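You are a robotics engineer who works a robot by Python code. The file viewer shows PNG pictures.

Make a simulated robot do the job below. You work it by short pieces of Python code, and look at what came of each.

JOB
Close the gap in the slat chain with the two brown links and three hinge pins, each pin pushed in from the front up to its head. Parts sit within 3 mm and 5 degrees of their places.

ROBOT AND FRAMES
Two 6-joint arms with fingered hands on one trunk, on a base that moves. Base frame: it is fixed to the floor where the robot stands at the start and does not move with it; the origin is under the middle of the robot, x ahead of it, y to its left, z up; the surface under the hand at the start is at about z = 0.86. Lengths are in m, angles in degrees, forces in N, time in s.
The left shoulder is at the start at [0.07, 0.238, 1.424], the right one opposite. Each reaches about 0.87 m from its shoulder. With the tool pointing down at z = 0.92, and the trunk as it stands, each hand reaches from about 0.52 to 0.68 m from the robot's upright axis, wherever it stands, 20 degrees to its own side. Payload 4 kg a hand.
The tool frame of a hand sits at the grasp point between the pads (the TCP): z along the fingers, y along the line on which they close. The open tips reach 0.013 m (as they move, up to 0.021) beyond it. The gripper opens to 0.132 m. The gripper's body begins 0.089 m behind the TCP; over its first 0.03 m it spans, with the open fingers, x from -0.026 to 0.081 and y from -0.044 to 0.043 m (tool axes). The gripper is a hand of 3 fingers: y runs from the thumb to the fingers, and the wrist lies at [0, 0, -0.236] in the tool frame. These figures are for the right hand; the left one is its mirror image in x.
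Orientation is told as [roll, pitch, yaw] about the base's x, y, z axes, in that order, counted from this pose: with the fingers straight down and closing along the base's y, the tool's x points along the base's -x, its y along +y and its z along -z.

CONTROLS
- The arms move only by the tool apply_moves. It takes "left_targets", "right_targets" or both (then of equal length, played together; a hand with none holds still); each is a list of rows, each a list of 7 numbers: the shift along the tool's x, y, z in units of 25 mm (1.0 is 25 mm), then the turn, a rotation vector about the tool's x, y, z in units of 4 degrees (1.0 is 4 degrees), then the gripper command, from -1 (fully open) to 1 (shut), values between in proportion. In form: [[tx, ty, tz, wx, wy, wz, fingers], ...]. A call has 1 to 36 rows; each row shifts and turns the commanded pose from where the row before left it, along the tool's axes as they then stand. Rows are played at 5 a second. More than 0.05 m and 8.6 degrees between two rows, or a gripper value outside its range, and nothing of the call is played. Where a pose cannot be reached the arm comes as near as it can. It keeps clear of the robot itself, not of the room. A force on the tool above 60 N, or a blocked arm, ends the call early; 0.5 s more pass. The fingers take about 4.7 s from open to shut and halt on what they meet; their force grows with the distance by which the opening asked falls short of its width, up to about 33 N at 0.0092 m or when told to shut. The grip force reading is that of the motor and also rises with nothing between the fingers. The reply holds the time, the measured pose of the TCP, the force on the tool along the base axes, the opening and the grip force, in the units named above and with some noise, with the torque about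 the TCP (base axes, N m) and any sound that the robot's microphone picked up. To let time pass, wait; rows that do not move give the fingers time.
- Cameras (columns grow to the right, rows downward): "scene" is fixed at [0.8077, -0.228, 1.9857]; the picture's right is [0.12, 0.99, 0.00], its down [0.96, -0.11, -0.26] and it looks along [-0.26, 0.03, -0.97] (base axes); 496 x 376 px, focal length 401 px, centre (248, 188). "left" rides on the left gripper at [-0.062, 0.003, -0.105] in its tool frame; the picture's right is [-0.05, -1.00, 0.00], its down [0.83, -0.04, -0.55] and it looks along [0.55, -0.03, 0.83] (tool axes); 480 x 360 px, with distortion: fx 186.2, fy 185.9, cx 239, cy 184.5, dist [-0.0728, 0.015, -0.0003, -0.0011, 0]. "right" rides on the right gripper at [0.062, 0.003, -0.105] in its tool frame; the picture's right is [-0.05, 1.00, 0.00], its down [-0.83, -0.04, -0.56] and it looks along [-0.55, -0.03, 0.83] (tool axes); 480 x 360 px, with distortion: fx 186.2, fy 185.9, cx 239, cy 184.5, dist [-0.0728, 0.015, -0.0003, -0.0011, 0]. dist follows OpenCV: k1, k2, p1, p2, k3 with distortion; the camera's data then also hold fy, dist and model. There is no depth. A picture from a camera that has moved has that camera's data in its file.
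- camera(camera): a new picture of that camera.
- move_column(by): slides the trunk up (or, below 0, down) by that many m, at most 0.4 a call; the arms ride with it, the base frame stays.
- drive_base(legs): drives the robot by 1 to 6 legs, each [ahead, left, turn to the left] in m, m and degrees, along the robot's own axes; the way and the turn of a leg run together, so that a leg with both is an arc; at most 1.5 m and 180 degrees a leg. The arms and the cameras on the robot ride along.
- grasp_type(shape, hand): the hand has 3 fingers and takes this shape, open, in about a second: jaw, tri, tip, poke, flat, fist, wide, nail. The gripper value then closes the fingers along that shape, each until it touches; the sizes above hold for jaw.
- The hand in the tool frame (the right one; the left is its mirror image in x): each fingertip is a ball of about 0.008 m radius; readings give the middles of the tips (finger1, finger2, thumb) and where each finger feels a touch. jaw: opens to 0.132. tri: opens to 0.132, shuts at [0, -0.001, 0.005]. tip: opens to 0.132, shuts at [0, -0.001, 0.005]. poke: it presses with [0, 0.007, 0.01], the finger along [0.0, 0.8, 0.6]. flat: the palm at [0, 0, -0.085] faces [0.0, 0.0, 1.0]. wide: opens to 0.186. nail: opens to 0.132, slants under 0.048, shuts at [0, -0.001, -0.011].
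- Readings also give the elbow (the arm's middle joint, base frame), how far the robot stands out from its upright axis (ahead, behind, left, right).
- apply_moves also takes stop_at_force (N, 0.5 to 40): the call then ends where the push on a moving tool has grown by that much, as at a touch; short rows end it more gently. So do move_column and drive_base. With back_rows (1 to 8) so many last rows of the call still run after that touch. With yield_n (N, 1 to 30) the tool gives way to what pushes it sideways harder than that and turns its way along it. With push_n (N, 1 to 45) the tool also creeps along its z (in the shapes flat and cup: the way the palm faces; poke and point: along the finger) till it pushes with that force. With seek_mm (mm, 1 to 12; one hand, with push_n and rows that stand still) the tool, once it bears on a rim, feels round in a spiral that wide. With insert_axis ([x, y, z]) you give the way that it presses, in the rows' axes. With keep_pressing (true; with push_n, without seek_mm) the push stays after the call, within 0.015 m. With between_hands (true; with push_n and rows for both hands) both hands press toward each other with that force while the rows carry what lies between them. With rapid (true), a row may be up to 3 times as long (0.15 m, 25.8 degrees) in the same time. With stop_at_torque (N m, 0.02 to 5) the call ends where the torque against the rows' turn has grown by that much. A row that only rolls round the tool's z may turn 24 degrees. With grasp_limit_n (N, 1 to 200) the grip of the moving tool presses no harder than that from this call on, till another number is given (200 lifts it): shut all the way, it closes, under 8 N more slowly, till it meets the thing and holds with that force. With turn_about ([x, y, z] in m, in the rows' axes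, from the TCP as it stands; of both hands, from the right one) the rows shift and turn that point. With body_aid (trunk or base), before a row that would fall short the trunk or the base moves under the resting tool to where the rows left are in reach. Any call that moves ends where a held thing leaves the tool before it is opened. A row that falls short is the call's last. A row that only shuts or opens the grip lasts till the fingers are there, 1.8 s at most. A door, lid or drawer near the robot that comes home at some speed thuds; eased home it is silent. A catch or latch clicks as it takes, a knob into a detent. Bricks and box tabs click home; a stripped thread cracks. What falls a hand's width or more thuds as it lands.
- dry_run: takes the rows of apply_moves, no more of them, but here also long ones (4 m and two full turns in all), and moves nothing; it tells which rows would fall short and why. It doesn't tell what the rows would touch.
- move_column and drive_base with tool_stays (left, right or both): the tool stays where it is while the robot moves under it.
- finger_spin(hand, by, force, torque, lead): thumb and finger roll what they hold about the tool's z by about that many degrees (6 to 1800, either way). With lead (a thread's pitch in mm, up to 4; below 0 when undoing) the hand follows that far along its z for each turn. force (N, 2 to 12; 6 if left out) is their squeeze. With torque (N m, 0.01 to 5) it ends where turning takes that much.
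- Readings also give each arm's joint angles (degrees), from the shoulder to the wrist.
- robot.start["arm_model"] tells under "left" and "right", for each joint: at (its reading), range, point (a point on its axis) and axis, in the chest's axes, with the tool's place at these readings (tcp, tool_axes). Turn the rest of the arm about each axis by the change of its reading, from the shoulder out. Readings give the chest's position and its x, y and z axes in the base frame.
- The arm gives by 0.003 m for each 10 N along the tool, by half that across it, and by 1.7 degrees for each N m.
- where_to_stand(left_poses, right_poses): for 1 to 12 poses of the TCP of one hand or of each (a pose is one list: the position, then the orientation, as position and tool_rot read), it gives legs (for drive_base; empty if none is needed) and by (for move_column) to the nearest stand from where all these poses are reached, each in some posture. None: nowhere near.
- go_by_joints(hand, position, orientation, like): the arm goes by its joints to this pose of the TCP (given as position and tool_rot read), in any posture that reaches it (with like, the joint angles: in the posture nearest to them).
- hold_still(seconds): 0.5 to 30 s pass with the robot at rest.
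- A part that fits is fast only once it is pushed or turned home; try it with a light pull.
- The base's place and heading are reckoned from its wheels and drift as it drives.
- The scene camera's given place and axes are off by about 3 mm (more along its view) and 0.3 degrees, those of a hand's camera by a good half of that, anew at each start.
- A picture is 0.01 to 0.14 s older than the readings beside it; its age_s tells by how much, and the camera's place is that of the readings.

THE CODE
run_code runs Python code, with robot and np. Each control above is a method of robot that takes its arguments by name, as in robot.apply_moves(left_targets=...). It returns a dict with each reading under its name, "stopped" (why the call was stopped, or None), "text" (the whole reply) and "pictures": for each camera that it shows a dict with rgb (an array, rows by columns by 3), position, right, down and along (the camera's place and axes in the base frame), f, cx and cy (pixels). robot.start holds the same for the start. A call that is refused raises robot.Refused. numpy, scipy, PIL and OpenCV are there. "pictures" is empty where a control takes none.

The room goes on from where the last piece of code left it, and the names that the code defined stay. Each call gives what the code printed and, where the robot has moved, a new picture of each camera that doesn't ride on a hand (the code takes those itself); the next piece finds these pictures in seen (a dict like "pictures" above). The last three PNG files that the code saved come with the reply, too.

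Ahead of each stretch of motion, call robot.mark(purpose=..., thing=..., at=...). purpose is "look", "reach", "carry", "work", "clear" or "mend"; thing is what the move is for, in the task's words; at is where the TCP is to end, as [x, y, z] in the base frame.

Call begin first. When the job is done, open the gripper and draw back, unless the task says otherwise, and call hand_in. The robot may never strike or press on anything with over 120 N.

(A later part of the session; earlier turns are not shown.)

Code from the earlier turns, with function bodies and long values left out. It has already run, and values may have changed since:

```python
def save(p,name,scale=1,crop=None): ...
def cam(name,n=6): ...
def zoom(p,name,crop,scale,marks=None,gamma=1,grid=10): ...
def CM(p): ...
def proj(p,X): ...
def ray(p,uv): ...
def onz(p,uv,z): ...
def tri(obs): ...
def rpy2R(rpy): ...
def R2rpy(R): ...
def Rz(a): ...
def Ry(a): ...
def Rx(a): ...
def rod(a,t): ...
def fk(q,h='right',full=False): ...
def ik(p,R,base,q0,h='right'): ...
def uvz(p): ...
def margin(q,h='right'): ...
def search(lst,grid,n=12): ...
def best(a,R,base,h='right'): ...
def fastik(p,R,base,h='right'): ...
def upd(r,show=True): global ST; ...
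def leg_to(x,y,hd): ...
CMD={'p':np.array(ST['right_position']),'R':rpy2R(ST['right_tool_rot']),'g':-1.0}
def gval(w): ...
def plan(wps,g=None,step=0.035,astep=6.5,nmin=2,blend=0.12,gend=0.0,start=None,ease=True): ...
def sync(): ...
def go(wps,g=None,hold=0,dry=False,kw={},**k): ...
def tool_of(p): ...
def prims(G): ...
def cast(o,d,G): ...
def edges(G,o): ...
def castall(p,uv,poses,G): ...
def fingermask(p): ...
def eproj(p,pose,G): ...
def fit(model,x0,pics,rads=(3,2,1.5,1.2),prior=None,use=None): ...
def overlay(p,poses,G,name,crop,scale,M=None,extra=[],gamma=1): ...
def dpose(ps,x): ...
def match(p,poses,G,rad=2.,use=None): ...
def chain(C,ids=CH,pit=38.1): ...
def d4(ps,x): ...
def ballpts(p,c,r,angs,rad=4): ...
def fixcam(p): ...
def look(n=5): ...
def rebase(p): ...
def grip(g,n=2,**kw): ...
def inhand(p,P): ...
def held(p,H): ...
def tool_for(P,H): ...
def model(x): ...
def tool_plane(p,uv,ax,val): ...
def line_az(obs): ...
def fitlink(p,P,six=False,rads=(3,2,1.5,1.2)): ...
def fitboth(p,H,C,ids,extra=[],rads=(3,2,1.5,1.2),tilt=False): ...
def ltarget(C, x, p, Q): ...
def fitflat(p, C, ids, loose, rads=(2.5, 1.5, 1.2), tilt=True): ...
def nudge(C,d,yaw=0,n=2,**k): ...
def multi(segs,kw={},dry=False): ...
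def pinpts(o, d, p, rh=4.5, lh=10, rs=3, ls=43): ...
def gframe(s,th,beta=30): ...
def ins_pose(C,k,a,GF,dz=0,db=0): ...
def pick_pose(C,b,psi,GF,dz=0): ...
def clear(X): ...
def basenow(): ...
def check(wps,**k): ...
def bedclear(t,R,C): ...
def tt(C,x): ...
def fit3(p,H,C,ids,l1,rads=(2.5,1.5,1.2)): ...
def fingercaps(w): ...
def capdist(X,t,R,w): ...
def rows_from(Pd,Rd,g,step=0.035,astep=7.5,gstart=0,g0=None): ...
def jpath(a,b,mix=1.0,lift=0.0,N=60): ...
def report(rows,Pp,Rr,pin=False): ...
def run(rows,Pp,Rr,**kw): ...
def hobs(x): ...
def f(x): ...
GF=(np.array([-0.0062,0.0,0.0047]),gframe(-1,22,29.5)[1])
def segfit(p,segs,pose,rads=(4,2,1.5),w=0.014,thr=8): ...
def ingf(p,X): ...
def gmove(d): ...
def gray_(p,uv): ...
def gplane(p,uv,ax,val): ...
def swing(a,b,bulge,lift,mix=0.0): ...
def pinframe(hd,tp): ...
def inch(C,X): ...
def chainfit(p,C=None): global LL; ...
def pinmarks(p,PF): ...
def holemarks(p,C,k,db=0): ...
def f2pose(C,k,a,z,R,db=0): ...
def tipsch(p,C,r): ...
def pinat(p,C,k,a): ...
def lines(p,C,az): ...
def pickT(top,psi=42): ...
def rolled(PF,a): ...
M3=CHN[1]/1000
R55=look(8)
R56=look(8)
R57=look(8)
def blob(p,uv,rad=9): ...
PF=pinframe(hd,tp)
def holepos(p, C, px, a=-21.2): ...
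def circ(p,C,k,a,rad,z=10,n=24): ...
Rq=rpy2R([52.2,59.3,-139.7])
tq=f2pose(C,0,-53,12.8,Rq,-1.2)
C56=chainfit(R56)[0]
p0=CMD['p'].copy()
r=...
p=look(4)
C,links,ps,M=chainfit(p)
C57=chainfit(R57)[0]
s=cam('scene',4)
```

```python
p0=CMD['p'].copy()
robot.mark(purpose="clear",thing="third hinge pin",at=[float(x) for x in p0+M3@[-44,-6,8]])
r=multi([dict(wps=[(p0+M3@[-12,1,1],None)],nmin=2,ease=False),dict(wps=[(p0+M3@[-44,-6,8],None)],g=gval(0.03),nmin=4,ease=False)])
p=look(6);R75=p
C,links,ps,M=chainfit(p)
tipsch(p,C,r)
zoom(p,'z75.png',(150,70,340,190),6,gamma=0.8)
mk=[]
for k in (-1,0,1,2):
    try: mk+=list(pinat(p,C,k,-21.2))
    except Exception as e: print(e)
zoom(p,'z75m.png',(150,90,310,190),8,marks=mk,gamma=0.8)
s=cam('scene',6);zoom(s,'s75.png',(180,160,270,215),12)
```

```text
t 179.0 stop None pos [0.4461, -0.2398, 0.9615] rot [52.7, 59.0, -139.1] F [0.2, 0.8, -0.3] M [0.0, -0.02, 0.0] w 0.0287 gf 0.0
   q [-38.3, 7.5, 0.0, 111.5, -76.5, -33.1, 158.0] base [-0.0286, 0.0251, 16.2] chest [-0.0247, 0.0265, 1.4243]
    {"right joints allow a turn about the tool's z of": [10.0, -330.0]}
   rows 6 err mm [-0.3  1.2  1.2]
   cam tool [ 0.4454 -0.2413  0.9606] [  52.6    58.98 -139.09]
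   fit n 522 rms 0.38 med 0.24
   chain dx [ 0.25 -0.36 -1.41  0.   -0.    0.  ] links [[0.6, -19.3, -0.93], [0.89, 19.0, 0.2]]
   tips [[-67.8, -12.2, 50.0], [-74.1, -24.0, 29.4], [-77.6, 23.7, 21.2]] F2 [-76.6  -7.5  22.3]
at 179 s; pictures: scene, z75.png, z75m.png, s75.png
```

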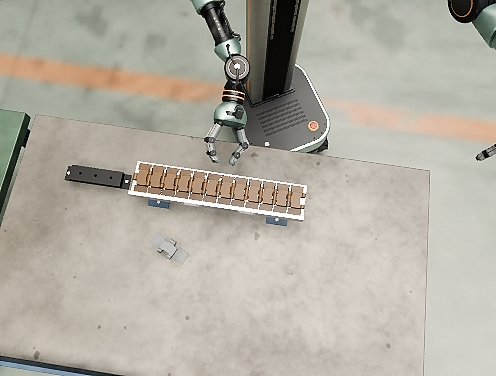

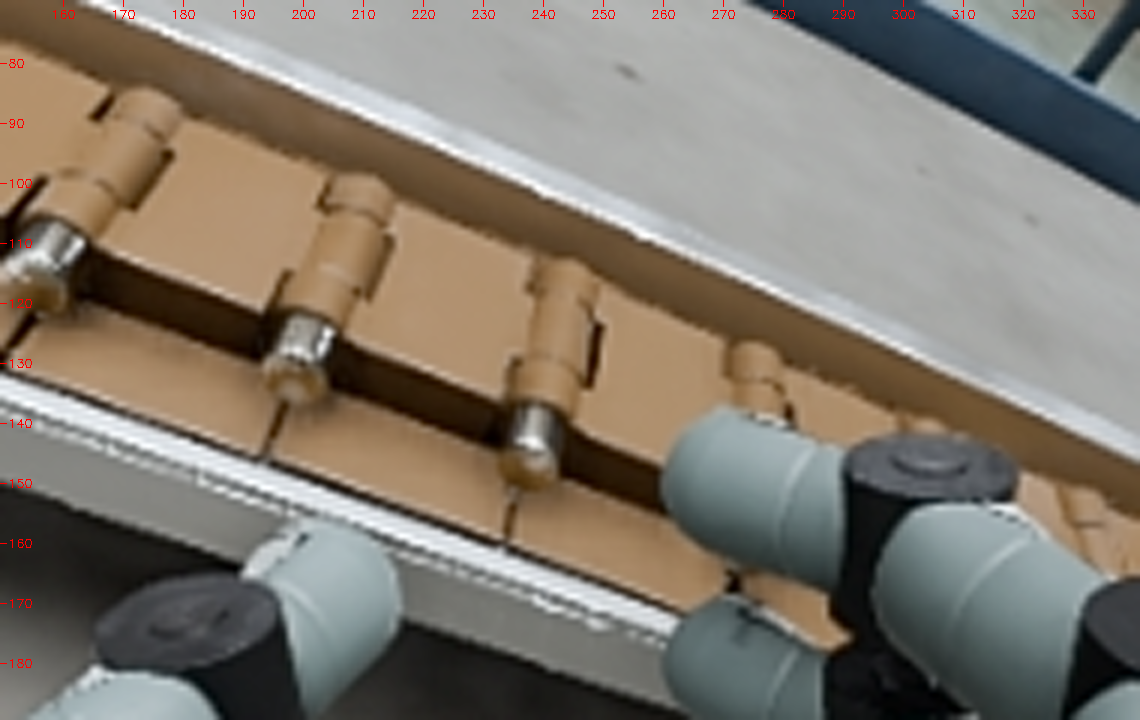

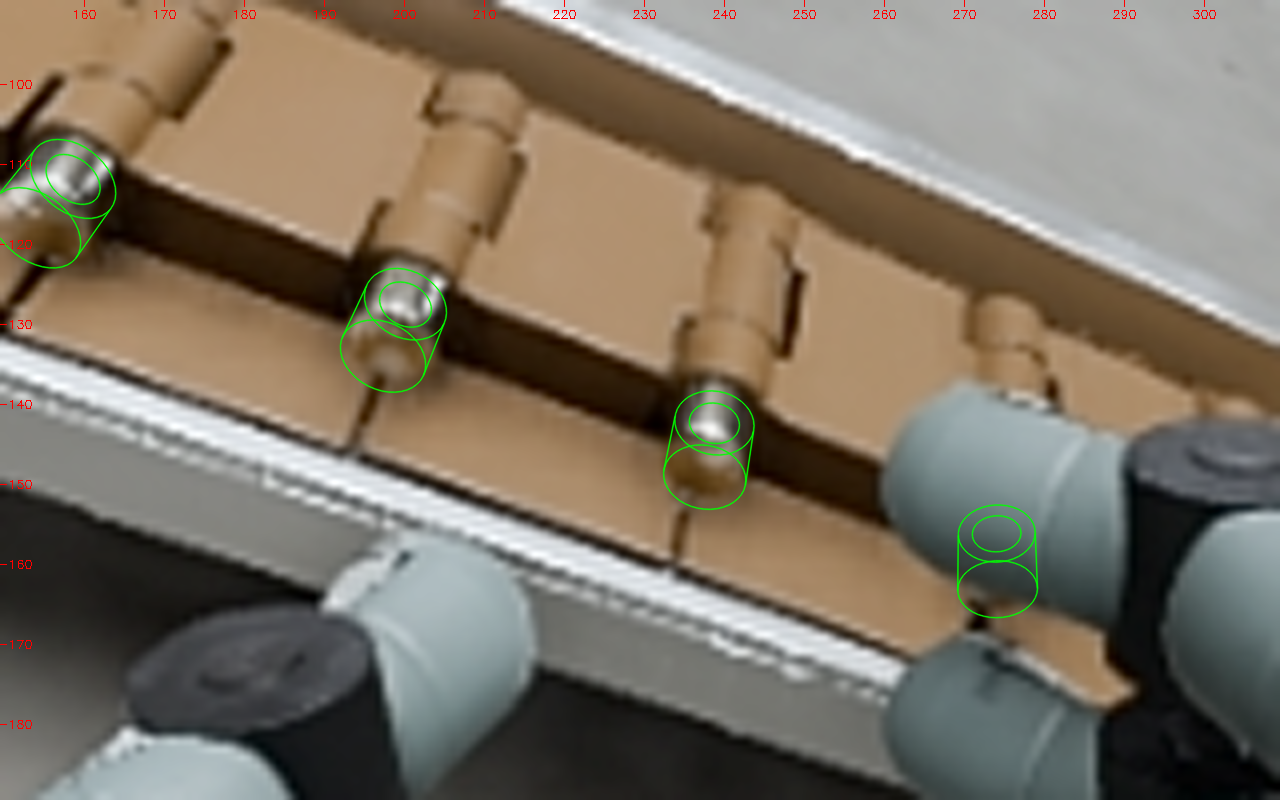

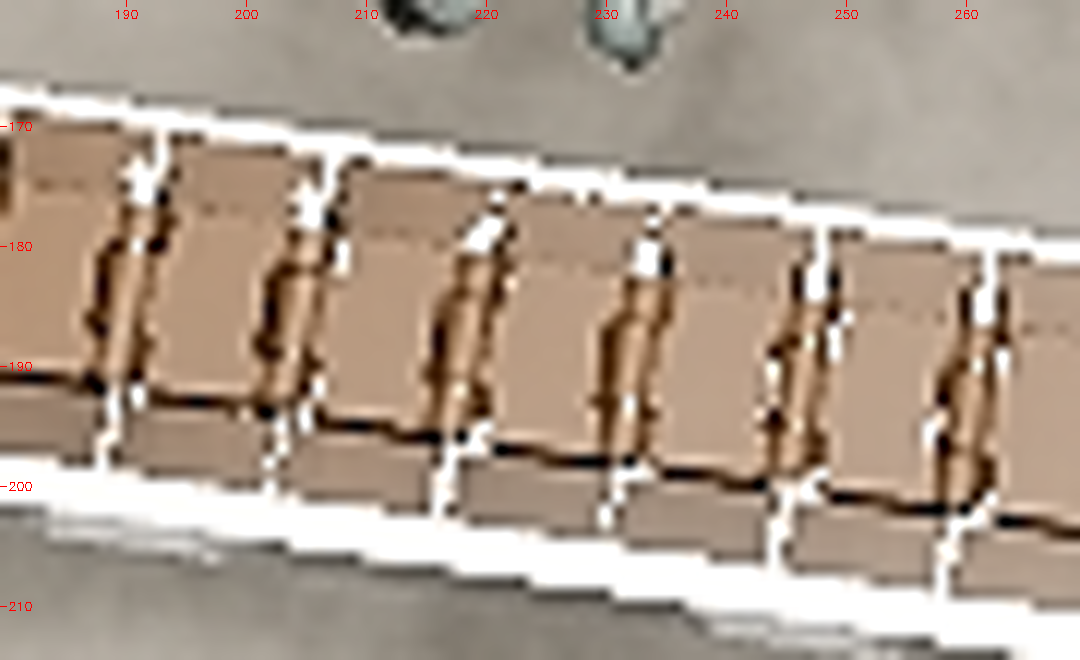

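```python
rebase(p);p0=CMD['p'].copy()
for d in ([-30,-15,45],[-25,-20,60],[-35,-25,40]):
    print(d); 
    try: print(check([(p0+M3@d,None)]))
    except Exception as e: print(e)
```

```text
[-30, -15, 45]
   margins [13, 14, 16, 17, 17] end q [-47.  10.   0. 123. -72. -36. 154.]
    4 every row is in reach
True
[-25, -20, 60]
   margins [13, 15, 17, 19, 18] end q [-48.  13.   0. 126. -67. -39. 152.]
    4 every row is in reach
True
[-35, -25, 40]
   margins [13, 14, 14, 14, 13] end q [-48.  12.   0. 122. -74. -37. 158.]
    4 every row is in reach
True
at 179 s; pictures: scene
```

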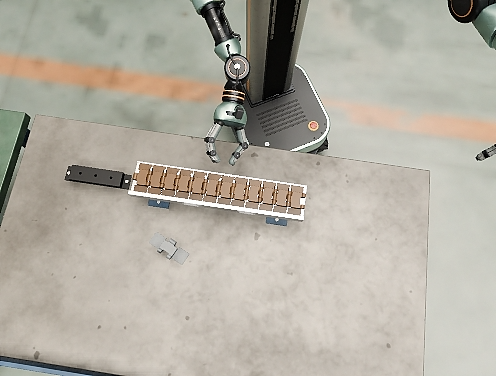

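```python
pe=p0+M3@[-30,-15,50]
robot.mark(purpose="clear",thing="slat chain",at=[float(x) for x in pe])
r=multi([dict(wps=[(pe,None)],g=-1.0,nmin=12)])
p=look(8);R76=p
C,links,ps,M=chainfit(p)
tipsch(p,C,r)
zoom(p,'z76.png',(140,110,320,225),7,gamma=0.8)
mk=[]
for k in (-2,-1,0,1,2):
    mk+=list(pinat(p,C,k,-21.2))
zoom(p,'z76m.png',(150,130,300,220),8,marks=mk,gamma=0.8)
s=cam('scene',6);zoom(s,'s76.png',(50,140,320,280),5)
```

```text
t 181.7 stop None pos [0.4153, -0.2485, 1.0105] rot [52.6, 58.9, -139.1] F [-0.7, 0.3, 0.1] M [0.04, 0.02, 0.0] w 0.1311 gf 0.0
   q [-47.4, 10.0, 0.0, 124.1, -70.9, -36.4, 153.0] base [-0.0286, 0.0251, 16.2] chest [-0.0248, 0.0263, 1.4243]
    {"right joints allow a turn about the tool's z of": [20.0, -320.0]}
   rows 12 err mm [ 2.8 -0.7 -0.1]
   cam tool [ 0.4119 -0.2488  1.009 ] [  52.55   59.01 -139.17]
   fit n 917 rms 0.51 med 0.31
   chain dx [-0.94 -0.31 -1.95  0.14  0.   -0.  ] links [[0.07, -18.71, -1.05], [0.22, 20.22, 0.82]]
   tips [[-90.4, -74.9, 120.1], [-96.9, -85.9, 99.8], [-113.1, 54.1, 49.1]] F2 [-105.8  -23.4   71.2]
at 182 s; pictures: scene, z76.png, z76m.png, s76.png
```

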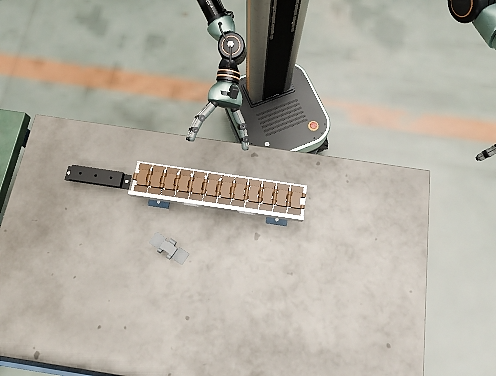

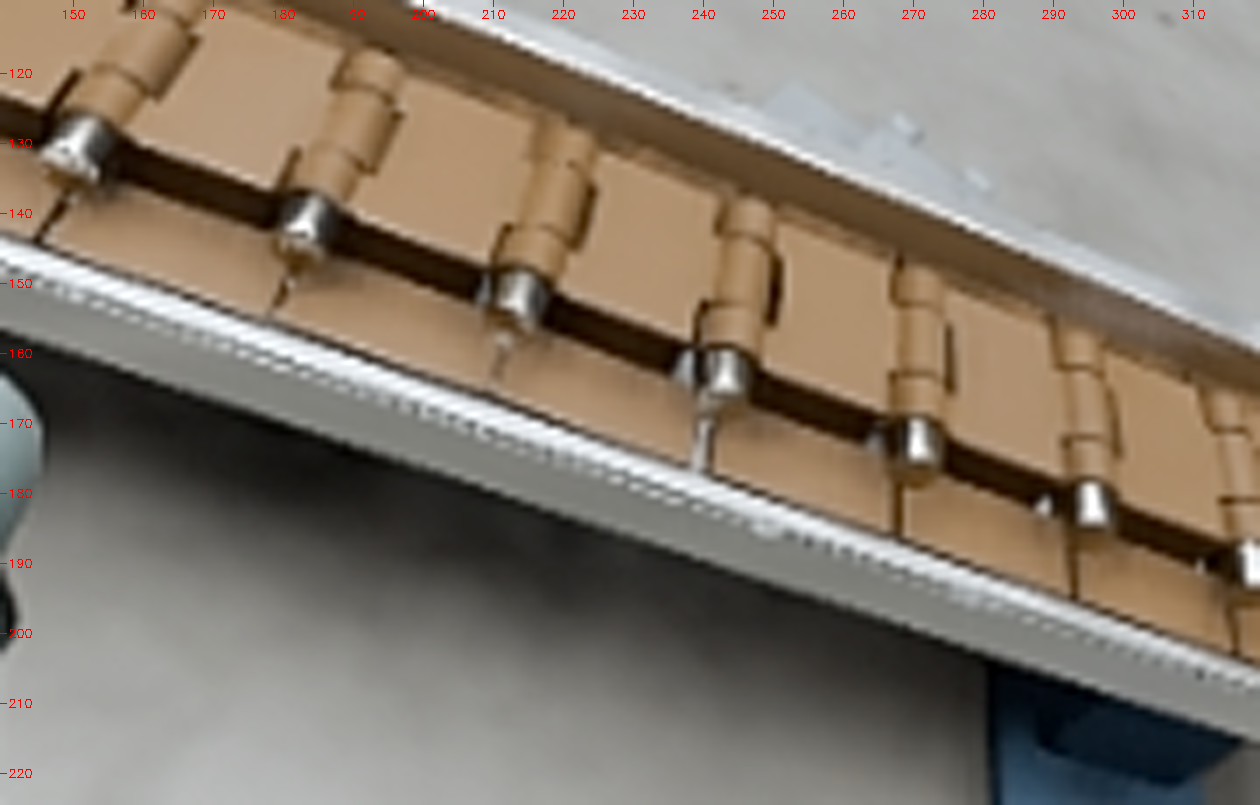

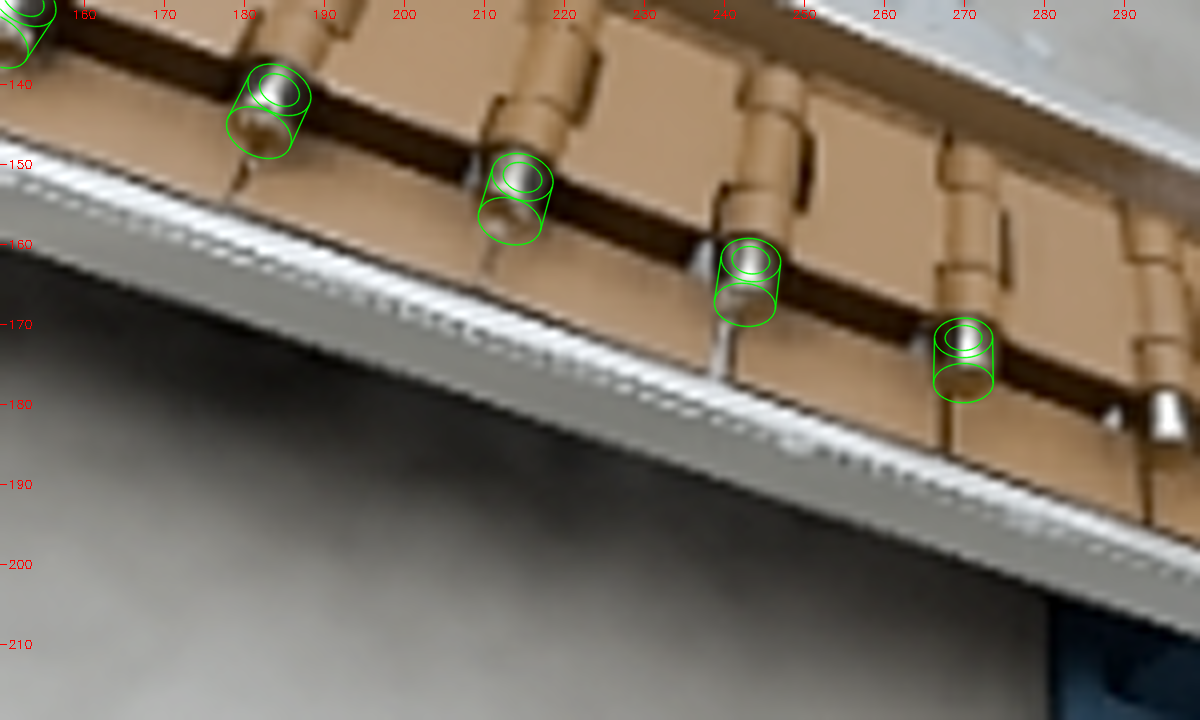

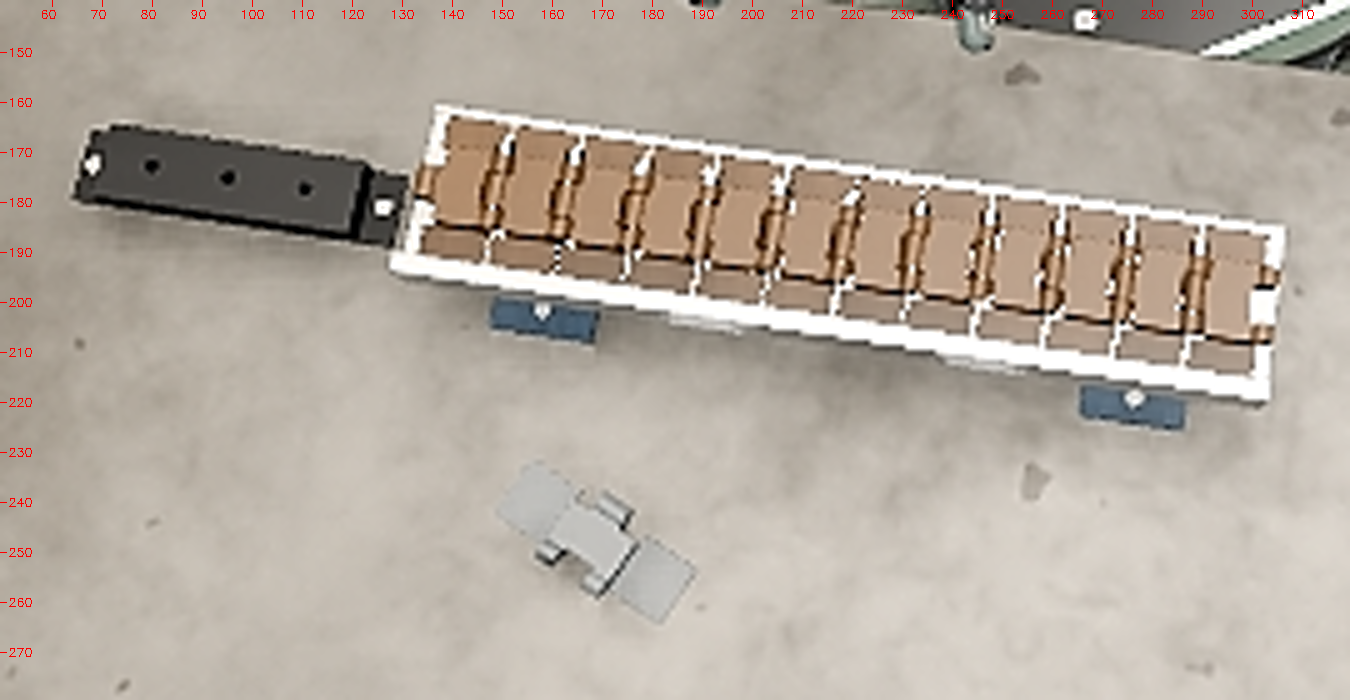

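Request:
hand_in()

```text
Handed in.
```

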